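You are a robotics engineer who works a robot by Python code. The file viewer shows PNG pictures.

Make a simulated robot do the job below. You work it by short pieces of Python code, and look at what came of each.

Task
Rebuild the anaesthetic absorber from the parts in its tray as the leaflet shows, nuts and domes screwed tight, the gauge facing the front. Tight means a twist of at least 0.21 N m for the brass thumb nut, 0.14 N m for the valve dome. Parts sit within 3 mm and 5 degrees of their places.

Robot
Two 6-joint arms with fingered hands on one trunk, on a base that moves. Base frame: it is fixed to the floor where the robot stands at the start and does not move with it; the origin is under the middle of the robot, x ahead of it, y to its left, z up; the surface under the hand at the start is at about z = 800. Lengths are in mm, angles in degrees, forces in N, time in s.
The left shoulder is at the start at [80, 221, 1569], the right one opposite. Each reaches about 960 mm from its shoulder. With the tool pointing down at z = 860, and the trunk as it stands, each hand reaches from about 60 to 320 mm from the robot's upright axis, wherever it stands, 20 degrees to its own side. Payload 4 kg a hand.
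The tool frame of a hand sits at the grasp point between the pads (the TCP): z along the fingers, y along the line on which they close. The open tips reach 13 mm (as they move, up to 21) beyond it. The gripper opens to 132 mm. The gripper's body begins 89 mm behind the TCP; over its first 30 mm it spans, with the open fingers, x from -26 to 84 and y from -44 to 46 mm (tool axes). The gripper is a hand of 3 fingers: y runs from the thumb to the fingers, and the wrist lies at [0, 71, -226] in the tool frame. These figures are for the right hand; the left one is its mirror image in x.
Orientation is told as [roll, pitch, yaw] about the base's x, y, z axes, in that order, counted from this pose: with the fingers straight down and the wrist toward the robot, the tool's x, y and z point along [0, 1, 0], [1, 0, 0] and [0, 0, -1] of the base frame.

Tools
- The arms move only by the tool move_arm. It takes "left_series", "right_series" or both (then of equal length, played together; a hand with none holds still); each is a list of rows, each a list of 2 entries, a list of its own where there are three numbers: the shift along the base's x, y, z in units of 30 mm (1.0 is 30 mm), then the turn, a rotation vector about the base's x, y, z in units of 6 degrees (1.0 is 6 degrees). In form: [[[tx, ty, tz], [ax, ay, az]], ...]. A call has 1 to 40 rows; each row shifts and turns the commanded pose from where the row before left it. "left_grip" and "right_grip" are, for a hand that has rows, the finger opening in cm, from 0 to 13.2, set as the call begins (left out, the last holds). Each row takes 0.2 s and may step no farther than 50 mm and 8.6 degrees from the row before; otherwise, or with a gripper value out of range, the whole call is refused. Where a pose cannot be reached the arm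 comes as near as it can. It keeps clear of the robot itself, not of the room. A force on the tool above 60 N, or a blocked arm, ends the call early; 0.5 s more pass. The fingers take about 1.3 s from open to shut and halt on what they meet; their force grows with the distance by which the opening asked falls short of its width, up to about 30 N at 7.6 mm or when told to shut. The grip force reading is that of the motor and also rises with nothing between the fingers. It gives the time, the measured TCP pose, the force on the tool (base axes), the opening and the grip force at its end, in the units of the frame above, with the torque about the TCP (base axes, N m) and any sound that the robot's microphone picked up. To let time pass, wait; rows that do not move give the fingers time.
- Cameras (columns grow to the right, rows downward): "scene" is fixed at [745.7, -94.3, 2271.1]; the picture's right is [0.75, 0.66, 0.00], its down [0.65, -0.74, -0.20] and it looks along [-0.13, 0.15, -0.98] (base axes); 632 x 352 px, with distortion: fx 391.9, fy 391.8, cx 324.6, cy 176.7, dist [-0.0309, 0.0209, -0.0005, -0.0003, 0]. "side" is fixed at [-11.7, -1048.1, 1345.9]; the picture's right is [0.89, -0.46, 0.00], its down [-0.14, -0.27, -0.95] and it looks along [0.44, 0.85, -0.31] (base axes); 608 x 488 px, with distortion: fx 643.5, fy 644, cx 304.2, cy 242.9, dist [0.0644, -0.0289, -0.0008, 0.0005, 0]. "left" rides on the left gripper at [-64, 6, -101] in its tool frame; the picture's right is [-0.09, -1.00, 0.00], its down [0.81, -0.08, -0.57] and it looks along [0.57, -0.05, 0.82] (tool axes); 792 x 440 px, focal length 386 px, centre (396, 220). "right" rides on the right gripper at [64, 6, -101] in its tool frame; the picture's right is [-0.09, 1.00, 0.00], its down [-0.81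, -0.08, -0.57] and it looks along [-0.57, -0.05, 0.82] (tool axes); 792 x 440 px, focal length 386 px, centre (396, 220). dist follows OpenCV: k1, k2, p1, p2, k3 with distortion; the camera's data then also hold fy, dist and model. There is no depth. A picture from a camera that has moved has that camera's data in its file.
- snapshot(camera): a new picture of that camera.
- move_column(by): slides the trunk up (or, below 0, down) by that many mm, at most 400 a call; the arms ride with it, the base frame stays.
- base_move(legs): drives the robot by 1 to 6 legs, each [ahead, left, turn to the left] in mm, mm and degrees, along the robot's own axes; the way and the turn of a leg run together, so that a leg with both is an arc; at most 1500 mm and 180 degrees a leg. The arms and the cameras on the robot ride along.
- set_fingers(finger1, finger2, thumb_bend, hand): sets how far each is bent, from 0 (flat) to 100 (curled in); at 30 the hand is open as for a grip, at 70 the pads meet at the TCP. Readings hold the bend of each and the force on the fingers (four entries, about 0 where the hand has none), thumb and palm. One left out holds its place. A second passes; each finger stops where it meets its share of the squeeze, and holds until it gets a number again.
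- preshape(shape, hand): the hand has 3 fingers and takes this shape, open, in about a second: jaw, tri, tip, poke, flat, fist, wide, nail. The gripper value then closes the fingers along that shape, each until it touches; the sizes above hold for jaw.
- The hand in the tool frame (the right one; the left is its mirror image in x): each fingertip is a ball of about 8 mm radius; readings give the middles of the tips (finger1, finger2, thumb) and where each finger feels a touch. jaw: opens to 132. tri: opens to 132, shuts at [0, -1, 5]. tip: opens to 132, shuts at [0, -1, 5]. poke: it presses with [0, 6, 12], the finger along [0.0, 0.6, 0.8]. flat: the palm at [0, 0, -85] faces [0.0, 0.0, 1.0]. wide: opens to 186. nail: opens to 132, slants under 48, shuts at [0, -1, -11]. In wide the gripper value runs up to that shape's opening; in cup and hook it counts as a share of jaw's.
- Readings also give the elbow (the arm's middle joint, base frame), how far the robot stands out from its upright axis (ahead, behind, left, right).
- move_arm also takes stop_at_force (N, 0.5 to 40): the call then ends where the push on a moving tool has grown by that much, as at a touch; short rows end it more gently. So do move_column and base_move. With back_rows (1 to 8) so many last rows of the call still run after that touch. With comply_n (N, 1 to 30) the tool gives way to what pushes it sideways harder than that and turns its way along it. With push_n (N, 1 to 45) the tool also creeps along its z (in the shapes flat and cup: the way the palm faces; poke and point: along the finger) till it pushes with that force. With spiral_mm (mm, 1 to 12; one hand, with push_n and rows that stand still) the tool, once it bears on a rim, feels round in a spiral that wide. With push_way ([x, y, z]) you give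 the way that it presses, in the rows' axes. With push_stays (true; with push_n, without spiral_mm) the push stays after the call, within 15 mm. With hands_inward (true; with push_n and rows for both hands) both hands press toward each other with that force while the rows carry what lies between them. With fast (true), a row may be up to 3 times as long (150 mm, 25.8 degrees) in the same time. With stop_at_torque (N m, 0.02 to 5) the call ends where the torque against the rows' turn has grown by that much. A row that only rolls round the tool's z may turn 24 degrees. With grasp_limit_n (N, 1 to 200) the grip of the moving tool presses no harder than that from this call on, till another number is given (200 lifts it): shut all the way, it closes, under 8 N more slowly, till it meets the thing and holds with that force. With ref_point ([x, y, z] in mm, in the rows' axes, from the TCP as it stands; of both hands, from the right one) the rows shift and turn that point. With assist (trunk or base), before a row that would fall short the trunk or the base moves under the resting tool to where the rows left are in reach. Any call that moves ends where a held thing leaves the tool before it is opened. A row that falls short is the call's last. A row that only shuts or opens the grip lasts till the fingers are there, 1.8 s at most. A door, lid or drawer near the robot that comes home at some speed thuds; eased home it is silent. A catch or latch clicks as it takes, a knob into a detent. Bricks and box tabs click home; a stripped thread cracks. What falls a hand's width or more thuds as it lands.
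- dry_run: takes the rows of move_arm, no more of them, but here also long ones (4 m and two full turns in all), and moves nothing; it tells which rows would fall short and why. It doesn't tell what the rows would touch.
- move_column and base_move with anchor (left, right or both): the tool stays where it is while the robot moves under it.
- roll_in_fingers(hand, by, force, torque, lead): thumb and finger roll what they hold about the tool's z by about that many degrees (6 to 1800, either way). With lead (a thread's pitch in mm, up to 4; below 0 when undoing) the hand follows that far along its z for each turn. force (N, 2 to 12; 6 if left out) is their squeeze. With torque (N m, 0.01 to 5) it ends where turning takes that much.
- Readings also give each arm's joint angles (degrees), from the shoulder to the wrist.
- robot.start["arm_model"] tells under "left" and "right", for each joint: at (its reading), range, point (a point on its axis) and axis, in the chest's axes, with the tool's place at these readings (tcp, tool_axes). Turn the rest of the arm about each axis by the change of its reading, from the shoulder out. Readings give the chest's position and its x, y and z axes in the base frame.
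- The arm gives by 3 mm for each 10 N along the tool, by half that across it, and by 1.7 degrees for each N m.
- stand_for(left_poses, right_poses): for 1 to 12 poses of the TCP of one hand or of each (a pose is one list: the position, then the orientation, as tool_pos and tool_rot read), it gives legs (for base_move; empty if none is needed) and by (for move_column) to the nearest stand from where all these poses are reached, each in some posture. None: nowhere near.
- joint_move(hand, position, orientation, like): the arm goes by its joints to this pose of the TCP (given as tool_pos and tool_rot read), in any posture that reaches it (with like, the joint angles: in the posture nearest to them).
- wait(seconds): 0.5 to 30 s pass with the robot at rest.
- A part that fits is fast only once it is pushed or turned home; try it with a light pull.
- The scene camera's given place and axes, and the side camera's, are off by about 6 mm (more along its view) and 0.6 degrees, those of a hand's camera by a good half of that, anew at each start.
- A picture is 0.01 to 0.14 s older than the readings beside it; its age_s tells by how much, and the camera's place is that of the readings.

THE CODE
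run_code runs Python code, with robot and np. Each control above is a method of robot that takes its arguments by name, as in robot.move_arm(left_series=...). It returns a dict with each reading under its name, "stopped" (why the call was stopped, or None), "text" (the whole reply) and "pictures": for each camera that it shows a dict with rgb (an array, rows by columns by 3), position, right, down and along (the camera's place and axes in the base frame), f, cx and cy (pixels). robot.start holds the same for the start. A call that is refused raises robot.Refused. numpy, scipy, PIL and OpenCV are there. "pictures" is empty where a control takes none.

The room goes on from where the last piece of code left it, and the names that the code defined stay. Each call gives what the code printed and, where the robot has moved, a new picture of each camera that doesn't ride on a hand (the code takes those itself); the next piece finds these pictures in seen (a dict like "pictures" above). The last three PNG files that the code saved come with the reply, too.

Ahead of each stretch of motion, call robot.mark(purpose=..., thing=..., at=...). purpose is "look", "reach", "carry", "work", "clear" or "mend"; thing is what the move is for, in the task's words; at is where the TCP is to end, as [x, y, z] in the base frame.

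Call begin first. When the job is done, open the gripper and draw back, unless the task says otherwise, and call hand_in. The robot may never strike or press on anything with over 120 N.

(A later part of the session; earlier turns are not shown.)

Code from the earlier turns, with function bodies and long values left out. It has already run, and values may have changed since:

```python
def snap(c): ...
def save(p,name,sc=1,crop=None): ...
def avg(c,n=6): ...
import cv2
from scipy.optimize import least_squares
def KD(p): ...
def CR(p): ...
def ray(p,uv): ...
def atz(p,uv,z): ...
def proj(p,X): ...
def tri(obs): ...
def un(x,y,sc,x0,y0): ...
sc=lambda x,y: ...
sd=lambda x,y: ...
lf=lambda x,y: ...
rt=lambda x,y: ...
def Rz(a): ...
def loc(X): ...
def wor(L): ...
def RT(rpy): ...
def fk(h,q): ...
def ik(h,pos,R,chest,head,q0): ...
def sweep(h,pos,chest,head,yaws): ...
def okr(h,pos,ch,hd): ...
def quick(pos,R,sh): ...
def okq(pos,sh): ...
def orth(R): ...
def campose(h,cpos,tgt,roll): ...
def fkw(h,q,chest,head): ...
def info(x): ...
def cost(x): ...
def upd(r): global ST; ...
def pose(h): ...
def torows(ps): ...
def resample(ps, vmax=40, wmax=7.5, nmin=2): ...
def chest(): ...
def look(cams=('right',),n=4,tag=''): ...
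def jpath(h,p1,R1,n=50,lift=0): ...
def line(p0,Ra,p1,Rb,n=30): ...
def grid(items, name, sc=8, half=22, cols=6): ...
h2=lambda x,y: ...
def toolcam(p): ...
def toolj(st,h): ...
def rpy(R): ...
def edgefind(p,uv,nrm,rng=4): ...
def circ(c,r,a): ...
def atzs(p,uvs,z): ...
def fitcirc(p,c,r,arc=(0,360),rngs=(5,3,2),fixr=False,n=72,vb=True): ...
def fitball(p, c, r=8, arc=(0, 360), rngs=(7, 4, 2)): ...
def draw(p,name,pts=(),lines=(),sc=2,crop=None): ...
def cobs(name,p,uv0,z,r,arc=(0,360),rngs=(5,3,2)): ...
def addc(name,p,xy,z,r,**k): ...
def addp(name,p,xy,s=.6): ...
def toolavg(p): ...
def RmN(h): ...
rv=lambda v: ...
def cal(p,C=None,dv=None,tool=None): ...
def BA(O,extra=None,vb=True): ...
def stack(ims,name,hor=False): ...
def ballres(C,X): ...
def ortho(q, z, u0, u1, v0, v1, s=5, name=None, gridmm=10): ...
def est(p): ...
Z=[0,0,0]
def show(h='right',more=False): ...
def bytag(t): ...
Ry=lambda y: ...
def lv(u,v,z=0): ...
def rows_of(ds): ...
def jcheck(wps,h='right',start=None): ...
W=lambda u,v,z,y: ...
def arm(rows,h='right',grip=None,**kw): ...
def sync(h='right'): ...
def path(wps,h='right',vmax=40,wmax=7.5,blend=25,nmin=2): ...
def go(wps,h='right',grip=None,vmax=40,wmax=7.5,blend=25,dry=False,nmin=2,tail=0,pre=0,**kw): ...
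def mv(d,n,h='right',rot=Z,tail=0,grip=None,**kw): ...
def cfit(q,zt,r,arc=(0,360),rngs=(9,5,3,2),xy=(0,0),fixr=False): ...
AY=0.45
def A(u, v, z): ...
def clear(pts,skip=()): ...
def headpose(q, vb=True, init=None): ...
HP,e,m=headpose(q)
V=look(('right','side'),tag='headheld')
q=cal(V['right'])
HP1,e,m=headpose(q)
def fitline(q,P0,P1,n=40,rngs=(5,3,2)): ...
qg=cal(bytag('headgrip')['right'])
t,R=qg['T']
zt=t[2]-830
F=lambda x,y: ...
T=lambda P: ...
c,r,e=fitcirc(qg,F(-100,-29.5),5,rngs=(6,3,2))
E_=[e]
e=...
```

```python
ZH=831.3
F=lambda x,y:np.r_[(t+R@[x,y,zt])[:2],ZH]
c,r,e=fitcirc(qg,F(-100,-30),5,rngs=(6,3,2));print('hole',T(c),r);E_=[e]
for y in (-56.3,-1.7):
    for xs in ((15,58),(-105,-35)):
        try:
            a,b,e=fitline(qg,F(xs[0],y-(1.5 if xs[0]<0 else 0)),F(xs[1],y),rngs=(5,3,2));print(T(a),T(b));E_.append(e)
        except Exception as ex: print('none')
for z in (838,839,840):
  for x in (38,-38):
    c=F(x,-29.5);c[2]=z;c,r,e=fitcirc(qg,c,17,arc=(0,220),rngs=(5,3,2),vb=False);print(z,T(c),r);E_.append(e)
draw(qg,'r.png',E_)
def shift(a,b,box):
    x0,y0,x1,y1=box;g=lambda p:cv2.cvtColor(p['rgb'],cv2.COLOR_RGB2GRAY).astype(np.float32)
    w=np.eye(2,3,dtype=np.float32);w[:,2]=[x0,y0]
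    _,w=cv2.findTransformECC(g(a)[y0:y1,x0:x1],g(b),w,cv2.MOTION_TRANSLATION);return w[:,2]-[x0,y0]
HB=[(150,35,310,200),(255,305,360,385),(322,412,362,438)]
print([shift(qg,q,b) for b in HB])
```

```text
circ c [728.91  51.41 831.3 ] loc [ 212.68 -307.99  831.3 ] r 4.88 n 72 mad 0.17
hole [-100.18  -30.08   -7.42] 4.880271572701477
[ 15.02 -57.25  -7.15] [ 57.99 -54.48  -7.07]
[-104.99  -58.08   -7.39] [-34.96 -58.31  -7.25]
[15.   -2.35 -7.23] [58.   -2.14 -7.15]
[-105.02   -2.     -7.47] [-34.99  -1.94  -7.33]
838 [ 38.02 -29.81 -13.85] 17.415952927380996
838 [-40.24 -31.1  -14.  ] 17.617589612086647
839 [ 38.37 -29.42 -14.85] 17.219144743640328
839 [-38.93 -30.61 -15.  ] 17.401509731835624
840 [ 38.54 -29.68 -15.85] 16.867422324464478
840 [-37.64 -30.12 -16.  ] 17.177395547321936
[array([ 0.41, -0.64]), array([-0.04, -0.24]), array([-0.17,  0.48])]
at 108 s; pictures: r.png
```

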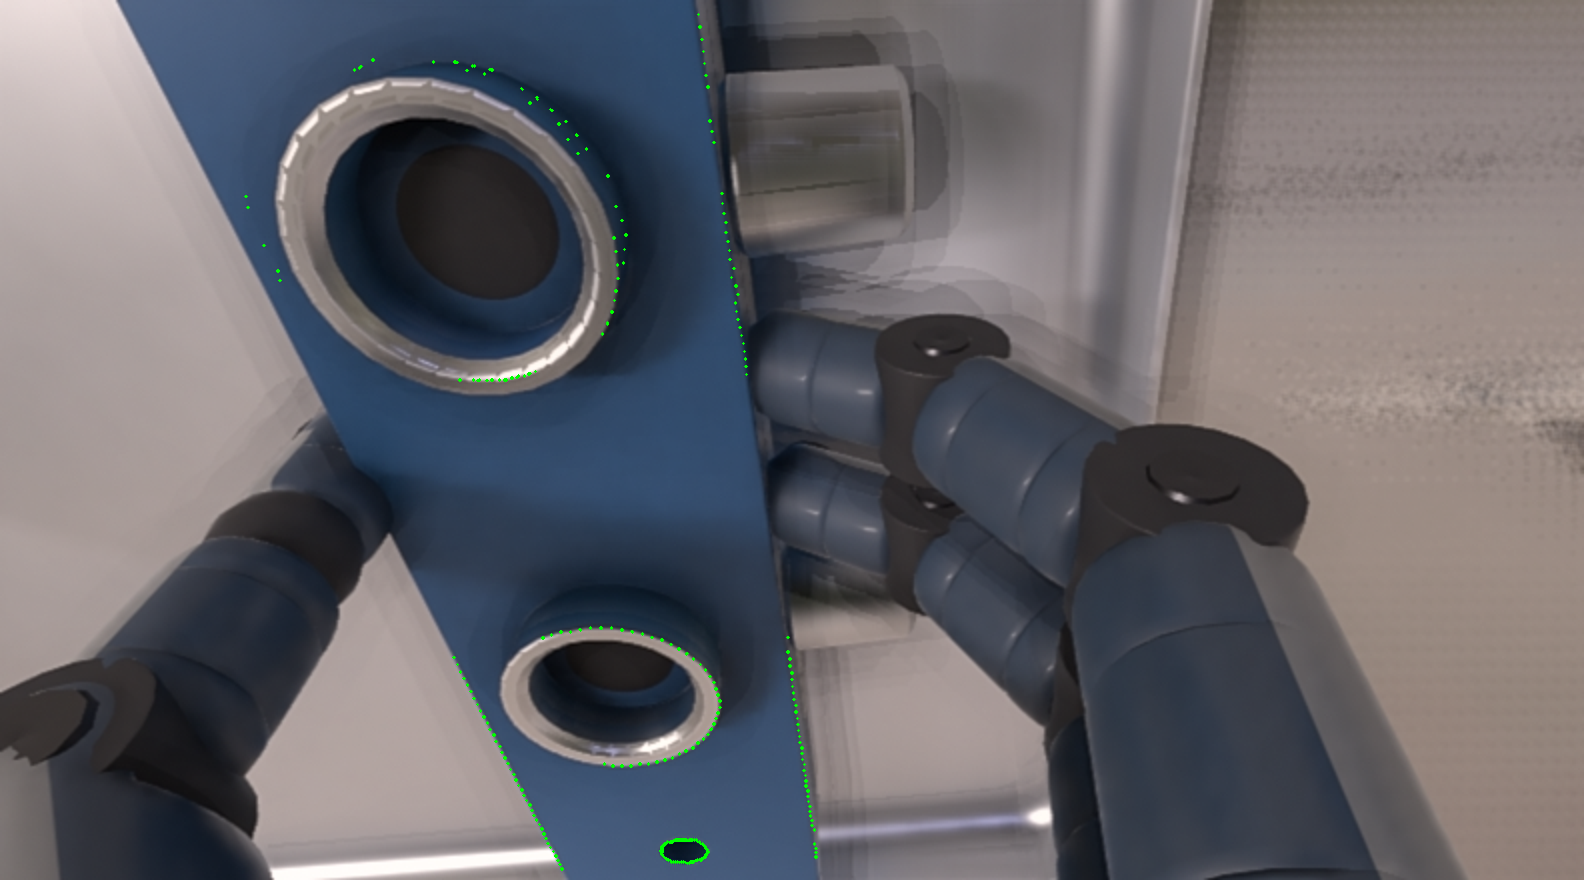

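```python
Rh=Ry(198.95)
go([W(105,-270,905,110),W(65,-240,990,140),W(-15,-140,1056,176),(A(-38,-5,1048),Rh),(A(-31,0.2,1030),Rh),(A(-30.2,0.2,1015),Rh)],vmax=30,wmax=6,blend=30)
V11=look(('right','left','side','scene'),tag='headover');q=cal(V11['right']);t,R=q['T'];print(t,loc(t),rpy(R))
print([shift(qg,q,b) for b in HB])
draw(q,'r.png');draw(V11['left'],'l.png',sc=5,crop=(110,20,420,270));save(V11['side'],'s.png',8,(140,130,290,270))
```

```text
t 112.5 right pos [ 399.   267.3 1012.9] loc [ -31.68    1.43 1012.9 ] rot [0.1, -0.3, -161.1] F [0.0, -0.6, -5.6] T [-0.05, 0.16, 0.02] w 53.6 gf 17.1
   q [-53.2, 20.8, 0.0, 102.4, -30.7, -95.4, -138.2] chz 1421.1 tips [[11.6, 2.7, 0.9], [-12.3, 2.6, 0.4], [0.0, -64.1, 2.2]] ff [8.5, 8.6, 0.1, 0.0, 17.0, 0.0] bend [73.0, 73.0, 40.0]
   | right_touch: [[12.4, -1.4, 1.3], [-11.6, -1.9, 1.1], [-0.2, -57.4, -0.6]]
   | right joints allow a turn about the tool's z of: [40.0, -30.0]
[ 398.49  267.61 1012.69] [ -32.07    1.89 1012.69] [   0.05   -0.27 -161.03]
[array([ 0.86, -0.91]), array([ 0.32, -1.33]), array([ 0.71, -0.6 ])]
at 112 s; pictures: scene, side, r.png, l.png, s.png
```

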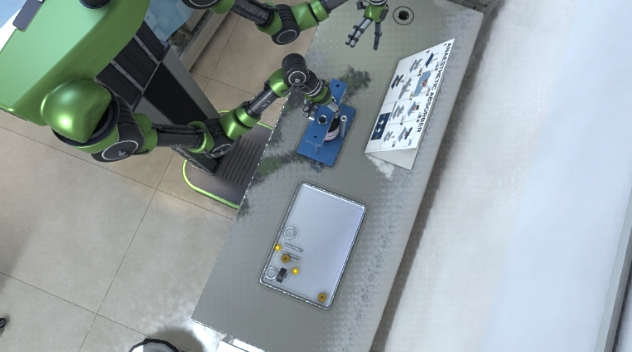

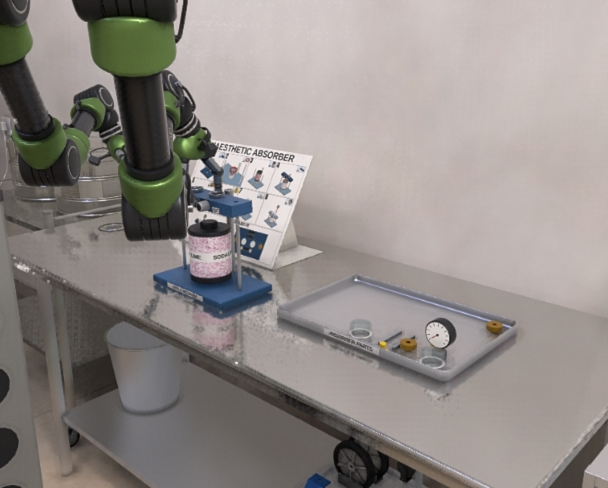

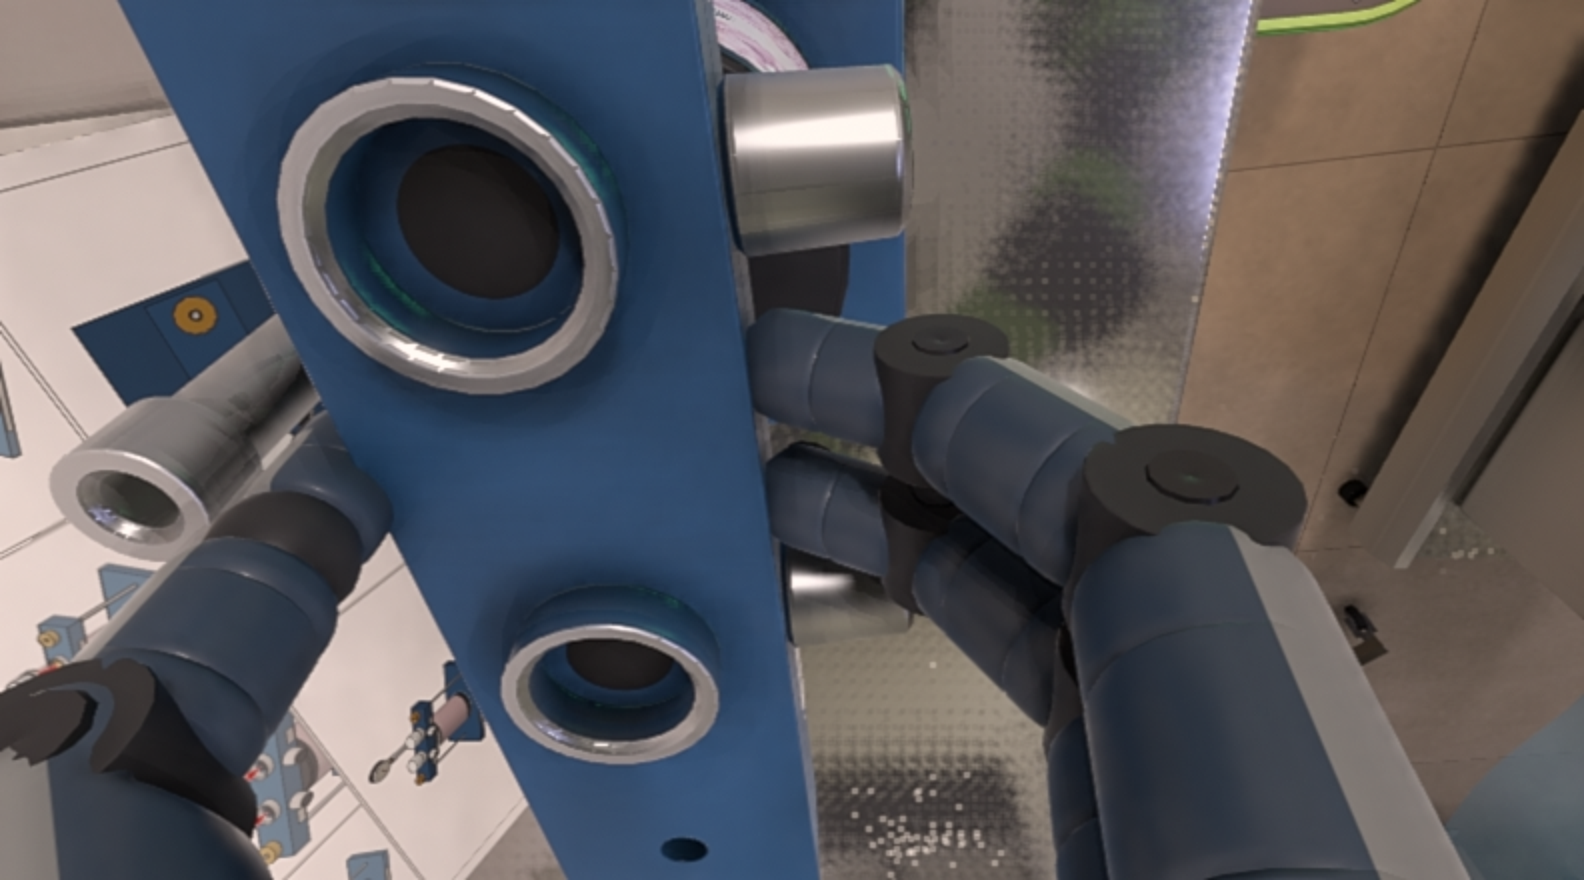

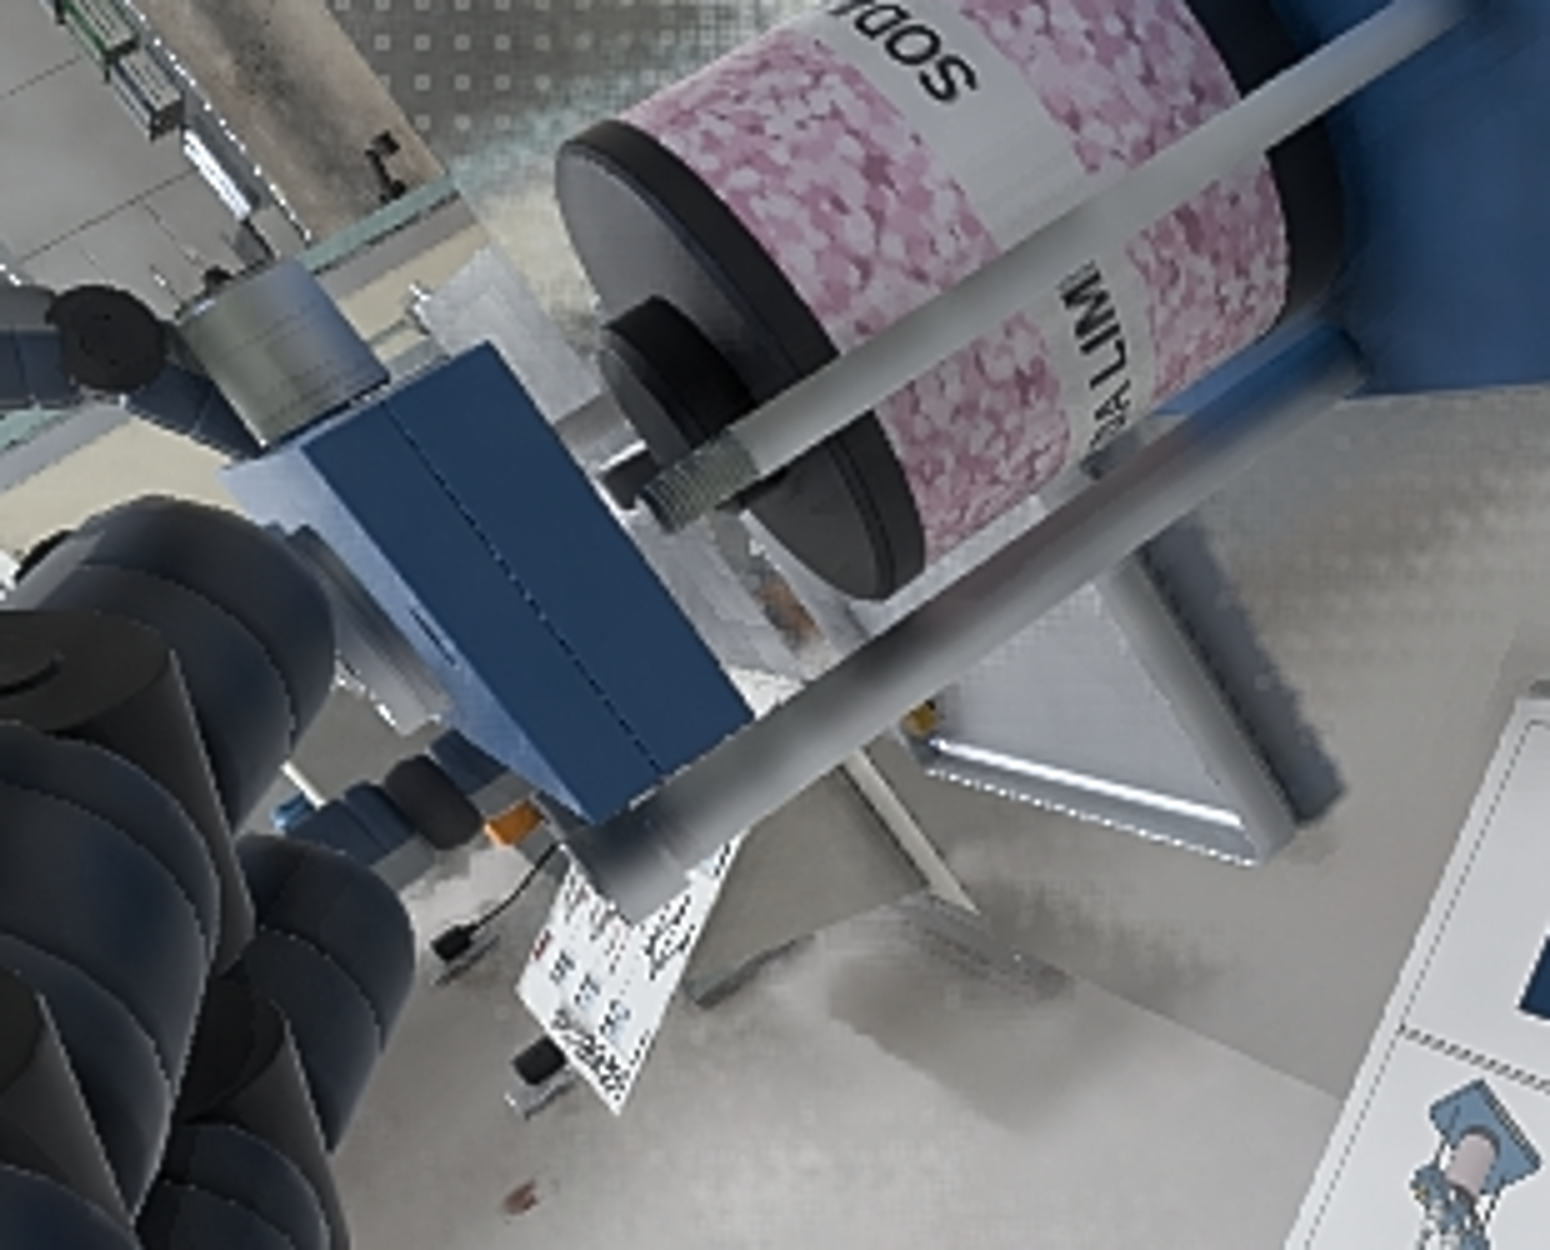

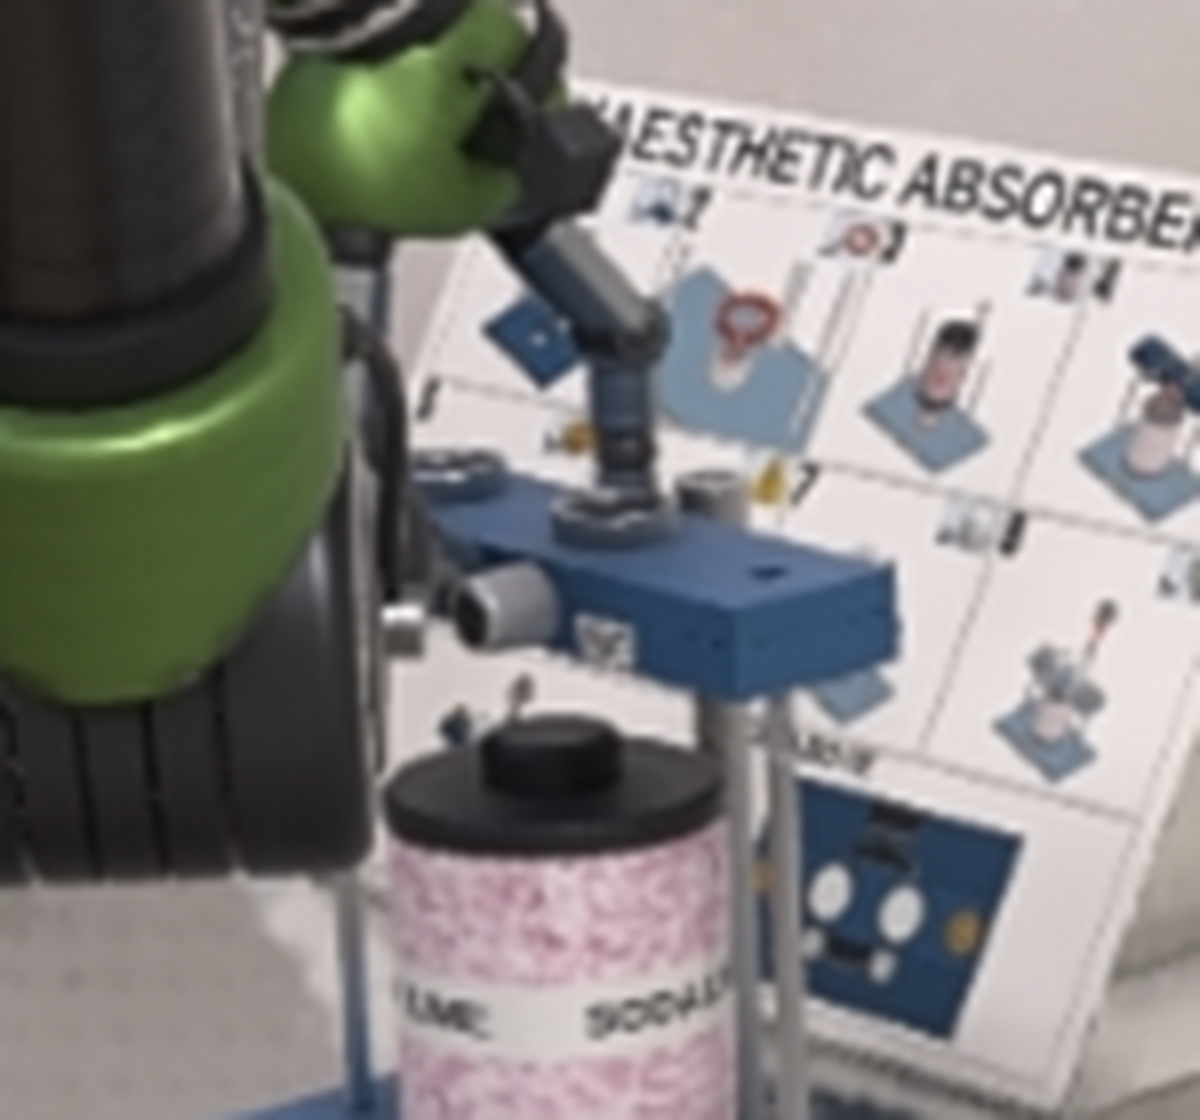

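```python
def ab(X): l=loc(X);return np.r_[Rz(AY)[:2,:2].T@(l[:2]-[0.3,2.3]),l[2]]
def atv(q,uv,v):
    o,d=ray(q,uv);a=ab(o);b=ab(o+d)-a;return a+b*(v-a[1])/b[1]
ql=cal(V11['left']);L5=lambda x,y:un(x,y,5,110,20)
cs=[atv(ql,L5(*xy),120) for xy in [(487,341),(755,713),(594,826),(300,440)]];print(cs,np.mean(cs,0))
print('rod',[atv(ql,L5(*xy),100) for xy in [(642,490),(675,535),(730,428),(760,478),(1210,120),(1250,165)]])
print('hole',atv(ql,L5(432,637),100))
for z in (1018.5,1020,1021.5):
    c,r,e=fitcirc(q,A(62,0,z),10.5,arc=[(-100,70)],rngs=(9,5,3,2),vb=False);c2,r2,e2=fitcirc(q,c,7,rngs=(4,3,2),vb=False);print(z,ab(c),r,ab(c2),r2)
print('head centre',ab(t+R@[0.2,-30.15,20]),'holes',ab(t+R@[100.2,-30.15,20]),ab(t+R@[-99.8,-30.15,20]))
a,b,e3=fitline(q,A(-75,-10,820.5),A(-75,25,820.5),rngs=(8,4,2));print('base front edge',ab(a),ab(b))
draw(q,'r.png',[e,e2,e3]);
```

```text
[array([-30.85, 120.  , 994.06]), array([ 24.28, 120.  , 995.03]), array([  24.16,  120.  , 1021.07]), array([ -32.04,  120.  , 1018.85])] [  -3.61  120.   1007.25]
rod [array([ -4.96, 100.  , 985.81]), array([  2.3, 100. , 985.8]), array([ -5.5 , 100.  , 970.47]), array([  2.21, 100.  , 971.03]), array([ -5.15, 100.  , 878.98]), array([  3.61, 100.  , 876.22])]
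hole [  -3.84  100.   1020.29]
1018.5 [  62.23   -0.16 1018.5 ] 10.7731728576667 [  62.55   -0.26 1018.5 ] 7.052556030431327
1020 [  60.48   -1.27 1020.  ] 10.580449230451448 [  60.82   -1.33 1020.  ] 6.933199625492164
1021.5 [  56.9    -1.13 1021.5 ] 12.567102645889083 [  55.97   -1.56 1021.5 ] 7.166938743521646
head centre [ -2.32  -0.36 992.55] holes [  -2.28 -100.36  992.63] [ -2.36  99.64 992.47]
base front edge [-73.43 -10.   820.5 ] [-74.85  25.   820.5 ]
at 112 s; pictures: r.png
```

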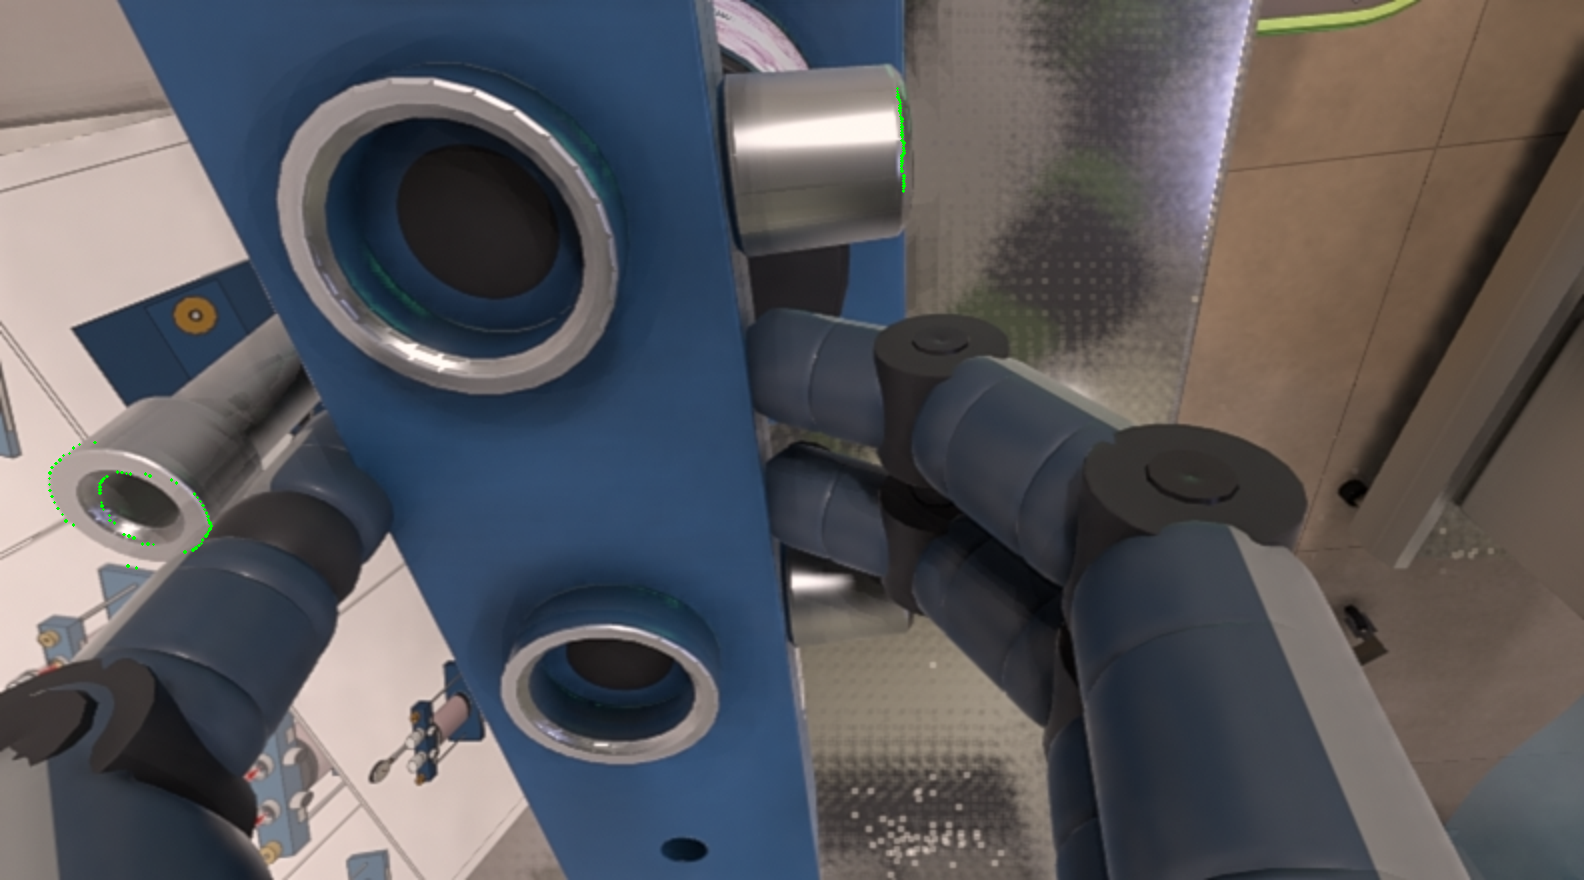

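```python
rows=rows_of([lv(2.3,0.3,-1.5),[0,0,-1.5]]+[[0,0,-2]]*4+[[0,0,-3]]*3)
arm(rows,stop_at_force=4)
V=look(('right','left'),tag='headin');q=cal(V['right']);t,R=q['T'];print(ab(t),rpy(R),'head centre',ab(t+R@[0.2,-30.15,20]));print([shift(qg,q,b) for b in HB])
draw(V['left'],'l.png',sc=5,crop=(110,20,420,270));
```

```text
t 114.4 right pos [ 402.7  270.8 1006.1] loc [ -27.07    3.57 1006.1 ] rot [-0.1, 0.0, -161.1] F [0.2, 0.4, -4.4] T [-0.06, 0.15, -0.02] w 53.6 gf 17.8
   q [-52.9, 20.6, 0.0, 101.5, -30.6, -93.9, -137.6] chz 1421.0 tips [[11.6, 2.7, 0.9], [-12.3, 2.6, 0.4], [0.0, -64.1, 2.2]] ff [9.0, 8.8, 0.0, 0.0, 17.3, 0.1] bend [73.0, 73.0, 40.0]
   | right_touch: [[11.3, -2.3, 0.5], [-11.9, -1.9, 1.1], [0.4, -58.0, -0.6]]
   | right joints allow a turn about the tool's z of: [40.0, -30.0]
   | stopped in row 7 (right hand): the force on the tool changed by as much as was asked; the commanded pose now lies on the row's line, as far along as the tool got
[ -28.33    1.93 1006.63] [  -0.16    0.05 -161.04] head centre [  1.84   1.79 986.66]
[array([-0.84,  0.13]), array([-0.53, -0.73]), array([ 0.09, -0.83])]
at 114 s; pictures: scene, side, l.png
```

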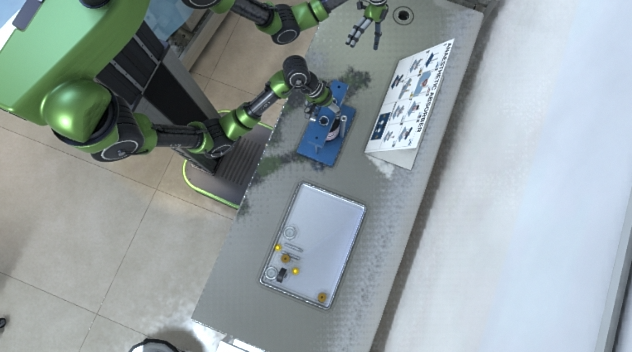

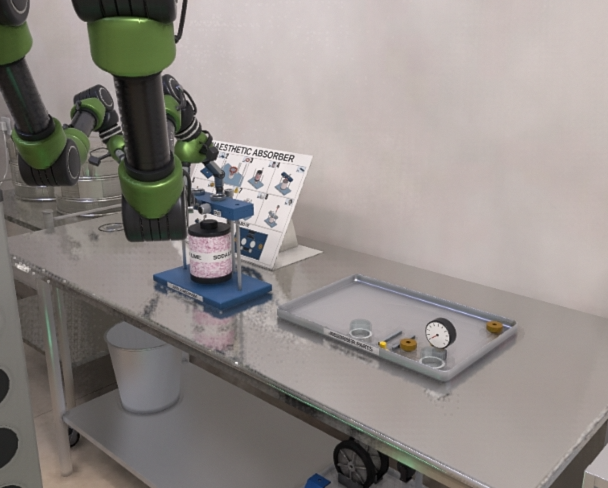

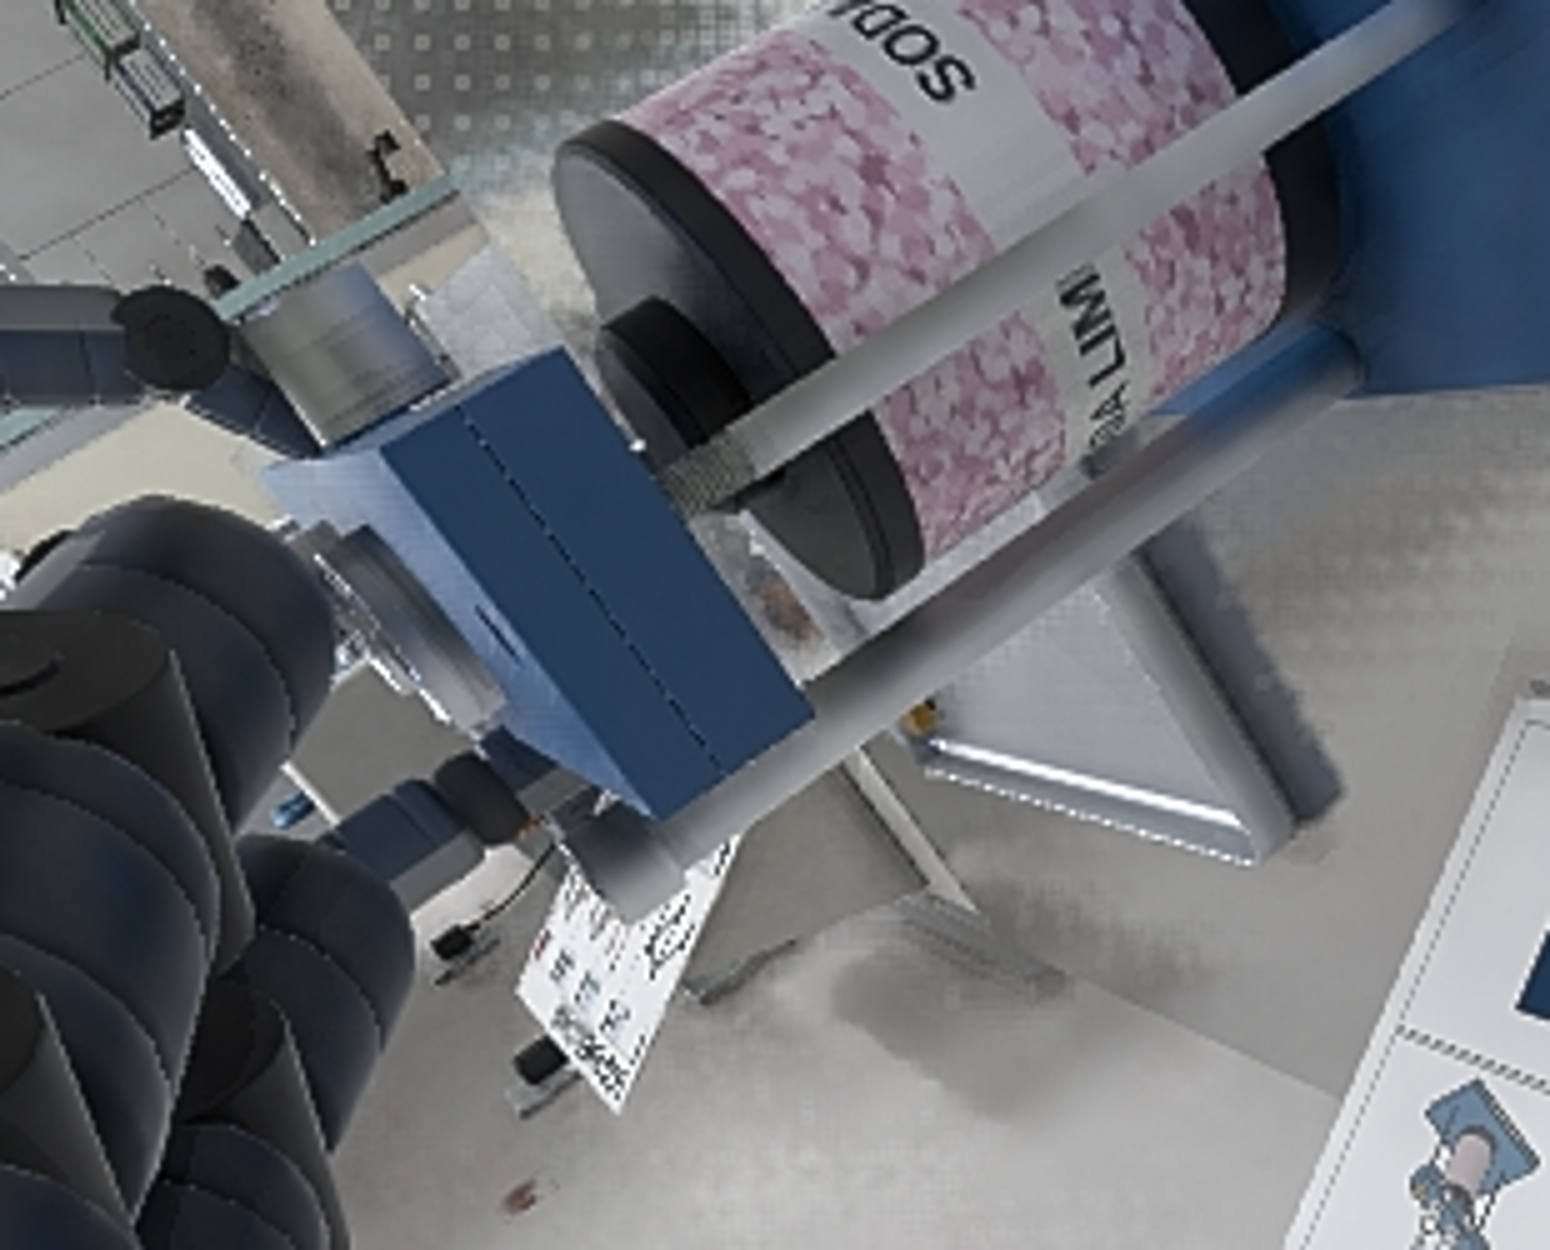

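```python
ql=cal(V['left'])
cs=[atv(ql,L5(*xy),121.5) for xy in [(562,345),(817,714),(660,821),(381,449)]];print(cs,np.mean(cs,0))
print('rod',[atv(ql,L5(*xy),100) for xy in [(728,428),(758,478)]])
c,r,e=fitcirc(q,A(62,0,1018.7),10.7,arc=[(-100,70)],rngs=(9,5,3,2),vb=False);print(ab(c),r)
draw(q,'r.png',[e]);
```

```text
[array([-24.47, 121.5 , 986.18]), array([ 30.73, 121.5 , 987.55]), array([  30.11,  121.5 , 1013.21]), array([ -25.05,  121.5 , 1011.39])] [  2.83 121.5  999.58]
rod [array([ -3.84, 100.  , 969.76]), array([  3.87, 100.  , 970.32])]
[  63.64   -0.63 1018.7 ] 8.681936763917346
at 114 s; pictures: r.png
```

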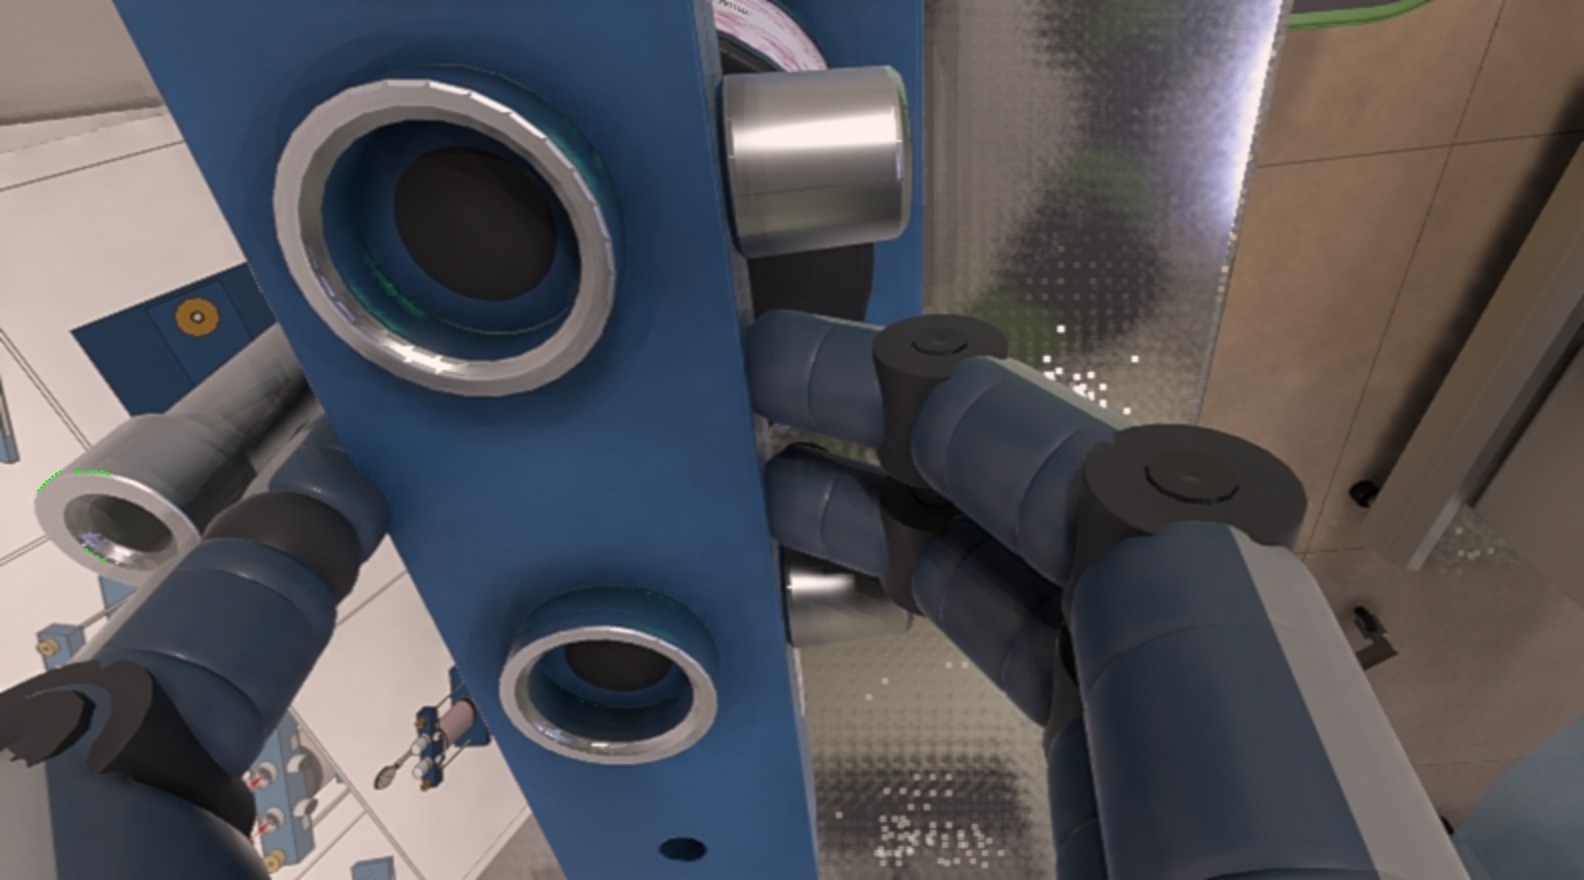

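```python
arm(rows_of([[0,0,1],lv(-2.4,-1.4,0),Z]))
V=look(('right','left'),tag='headin2');q=cal(V['right']);t,R=q['T'];print(ab(t),rpy(R),'head centre',ab(t+R@[0.2,-30.15,20]));print([shift(qg,q,b) for b in HB])
draw(V['left'],'l.png',sc=5,crop=(110,20,420,270));
```

```text
t 115.3 right pos [ 399.1  266.9 1006.9] loc [ -31.72    1.02 1006.9 ] rot [-0.2, -0.1, -161.1] F [0.9, -0.2, -5.2] T [-0.06, 0.19, 0.02] w 53.6 gf 17.1
   q [-53.1, 20.1, 0.0, 102.4, -30.7, -94.3, -137.7] chz 1421.1 tips [[11.6, 2.7, 0.9], [-12.3, 2.6, 0.4], [0.0, -64.1, 2.2]] ff [8.7, 8.7, 0.0, 0.1, 17.2, 0.0] bend [73.0, 73.0, 40.0]
   | right_touch: [[11.7, -1.5, 1.2], [-12.3, -1.3, 1.0], [0.6, -57.7, -0.4]]
   | right joints allow a turn about the tool's z of: [40.0, -30.0]
[ -31.85   -0.95 1006.99] [  -0.18   -0.02 -161.07] head centre [ -1.7   -1.1  986.98]
[array([-0.32, -0.71]), array([-0.44, -0.93]), array([ 0.08, -0.17])]
at 115 s; pictures: scene, side, l.png
```

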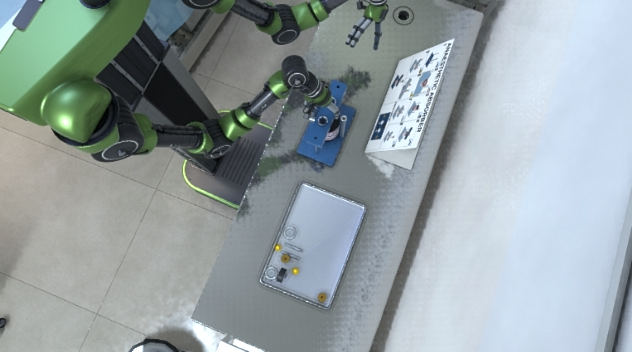

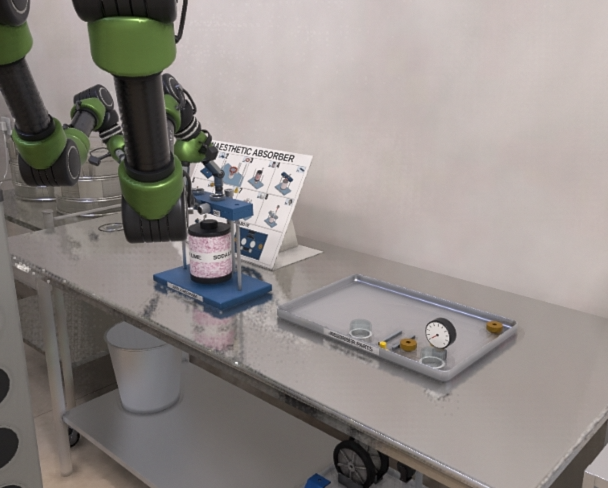

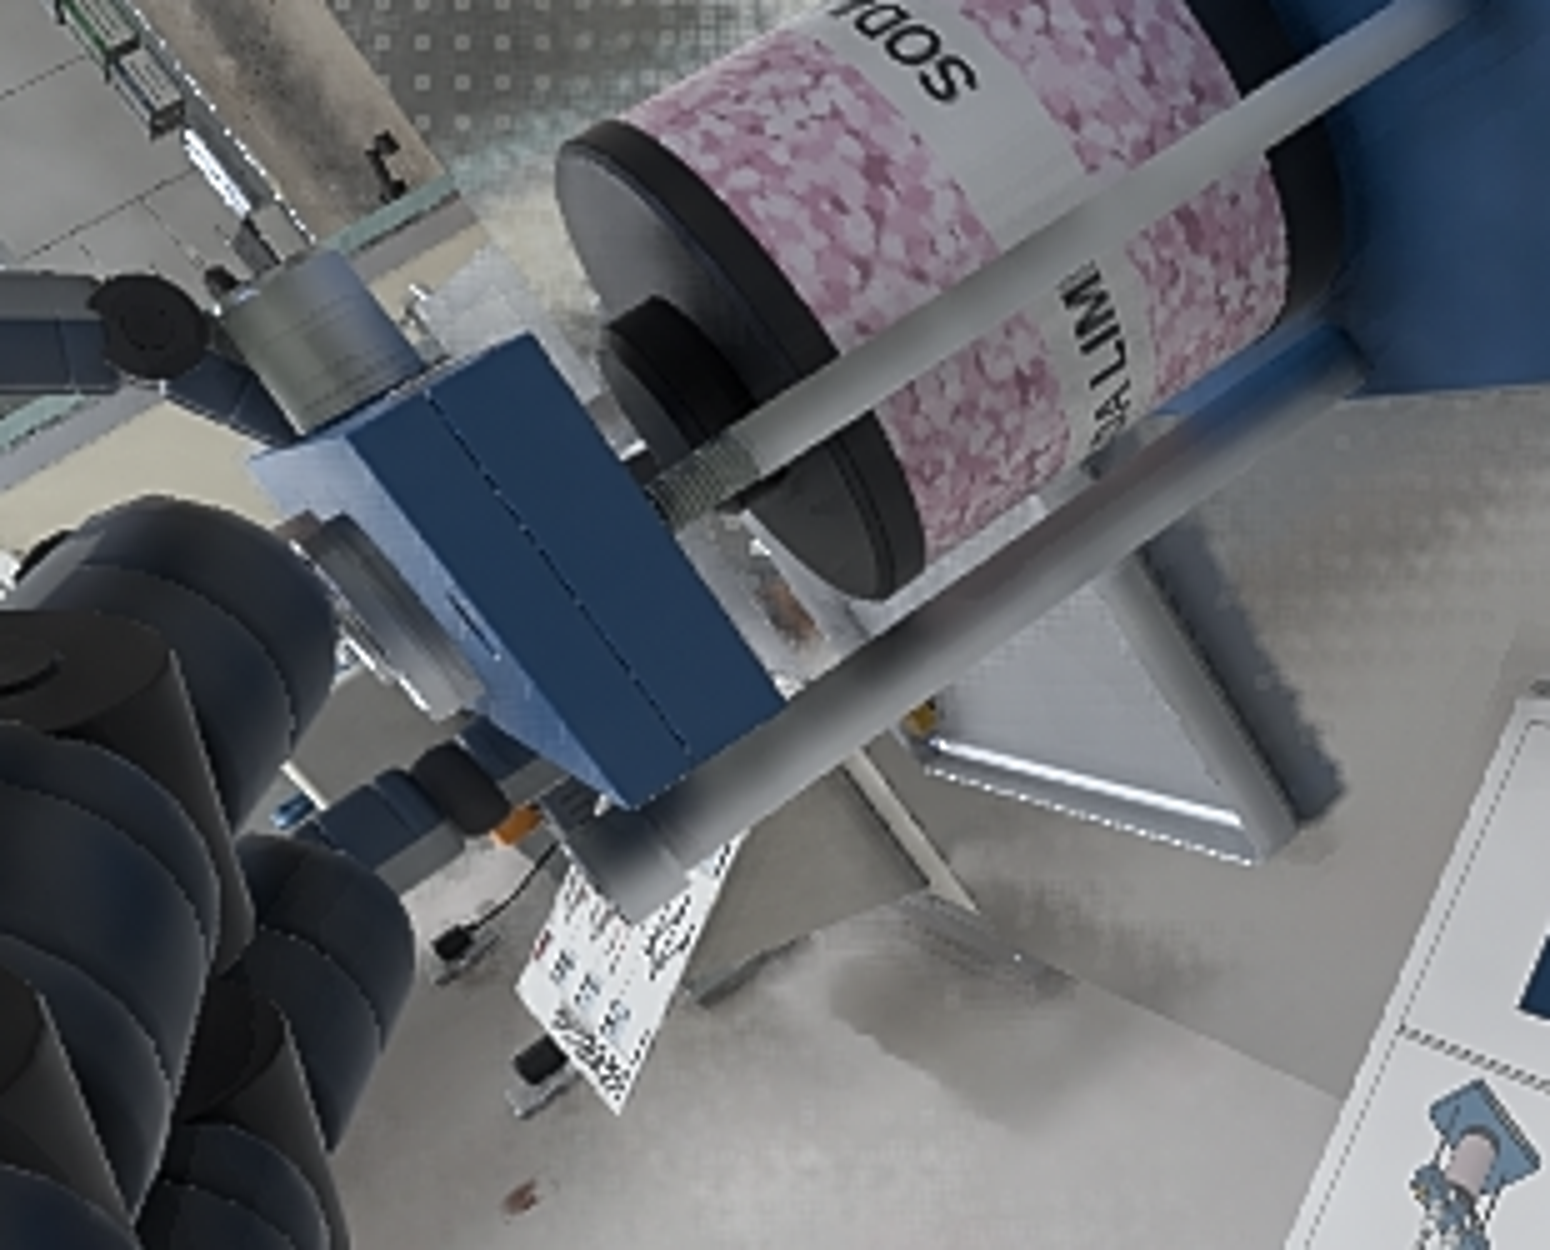

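```python
arm(rows_of([[0,0,-1.5]]*4+[[0,0,-3]]*4),stop_at_force=5)
V=look(('right','left'),tag='headin3');q=cal(V['right']);t,R=q['T'];print(ab(t),rpy(R),'head centre',ab(t+R@[0.2,-30.15,20]));print([shift(qg,q,b) for b in HB])
draw(V['left'],'l.png',sc=5,crop=(110,20,420,270));
```

```text
t 117.3 right pos [401.2 266.7 989.4] loc [-29.79   0.16 989.4 ] rot [-0.2, -0.1, -161.1] F [-2.1, 0.3, -3.7] T [-0.01, 0.11, 0.01] w 53.6 gf 17.7
   q [-52.9, 19.1, 0.0, 100.7, -30.5, -91.9, -136.5] chz 1421.2 tips [[11.6, 2.7, 0.9], [-12.3, 2.6, 0.4], [0.0, -64.1, 2.2]] ff [9.2, 9.1, 0.1, 0.0, 16.8, 0.0] bend [73.0, 73.0, 40.0]
   | right_touch: [[12.0, -1.6, 0.9], [-11.9, -2.1, 0.4], [-0.2, -57.9, -1.2]]
   | right joints allow a turn about the tool's z of: [40.0, -30.0]
[-30.9   -1.91 990.41] [  -0.24   -0.01 -161.05] head centre [ -0.75  -2.02 970.41]
[array([-0.17, -0.04]), array([-0.24, -1.29]), array([ 0.58, -1.5 ])]
at 117 s; pictures: scene, side, l.png
```

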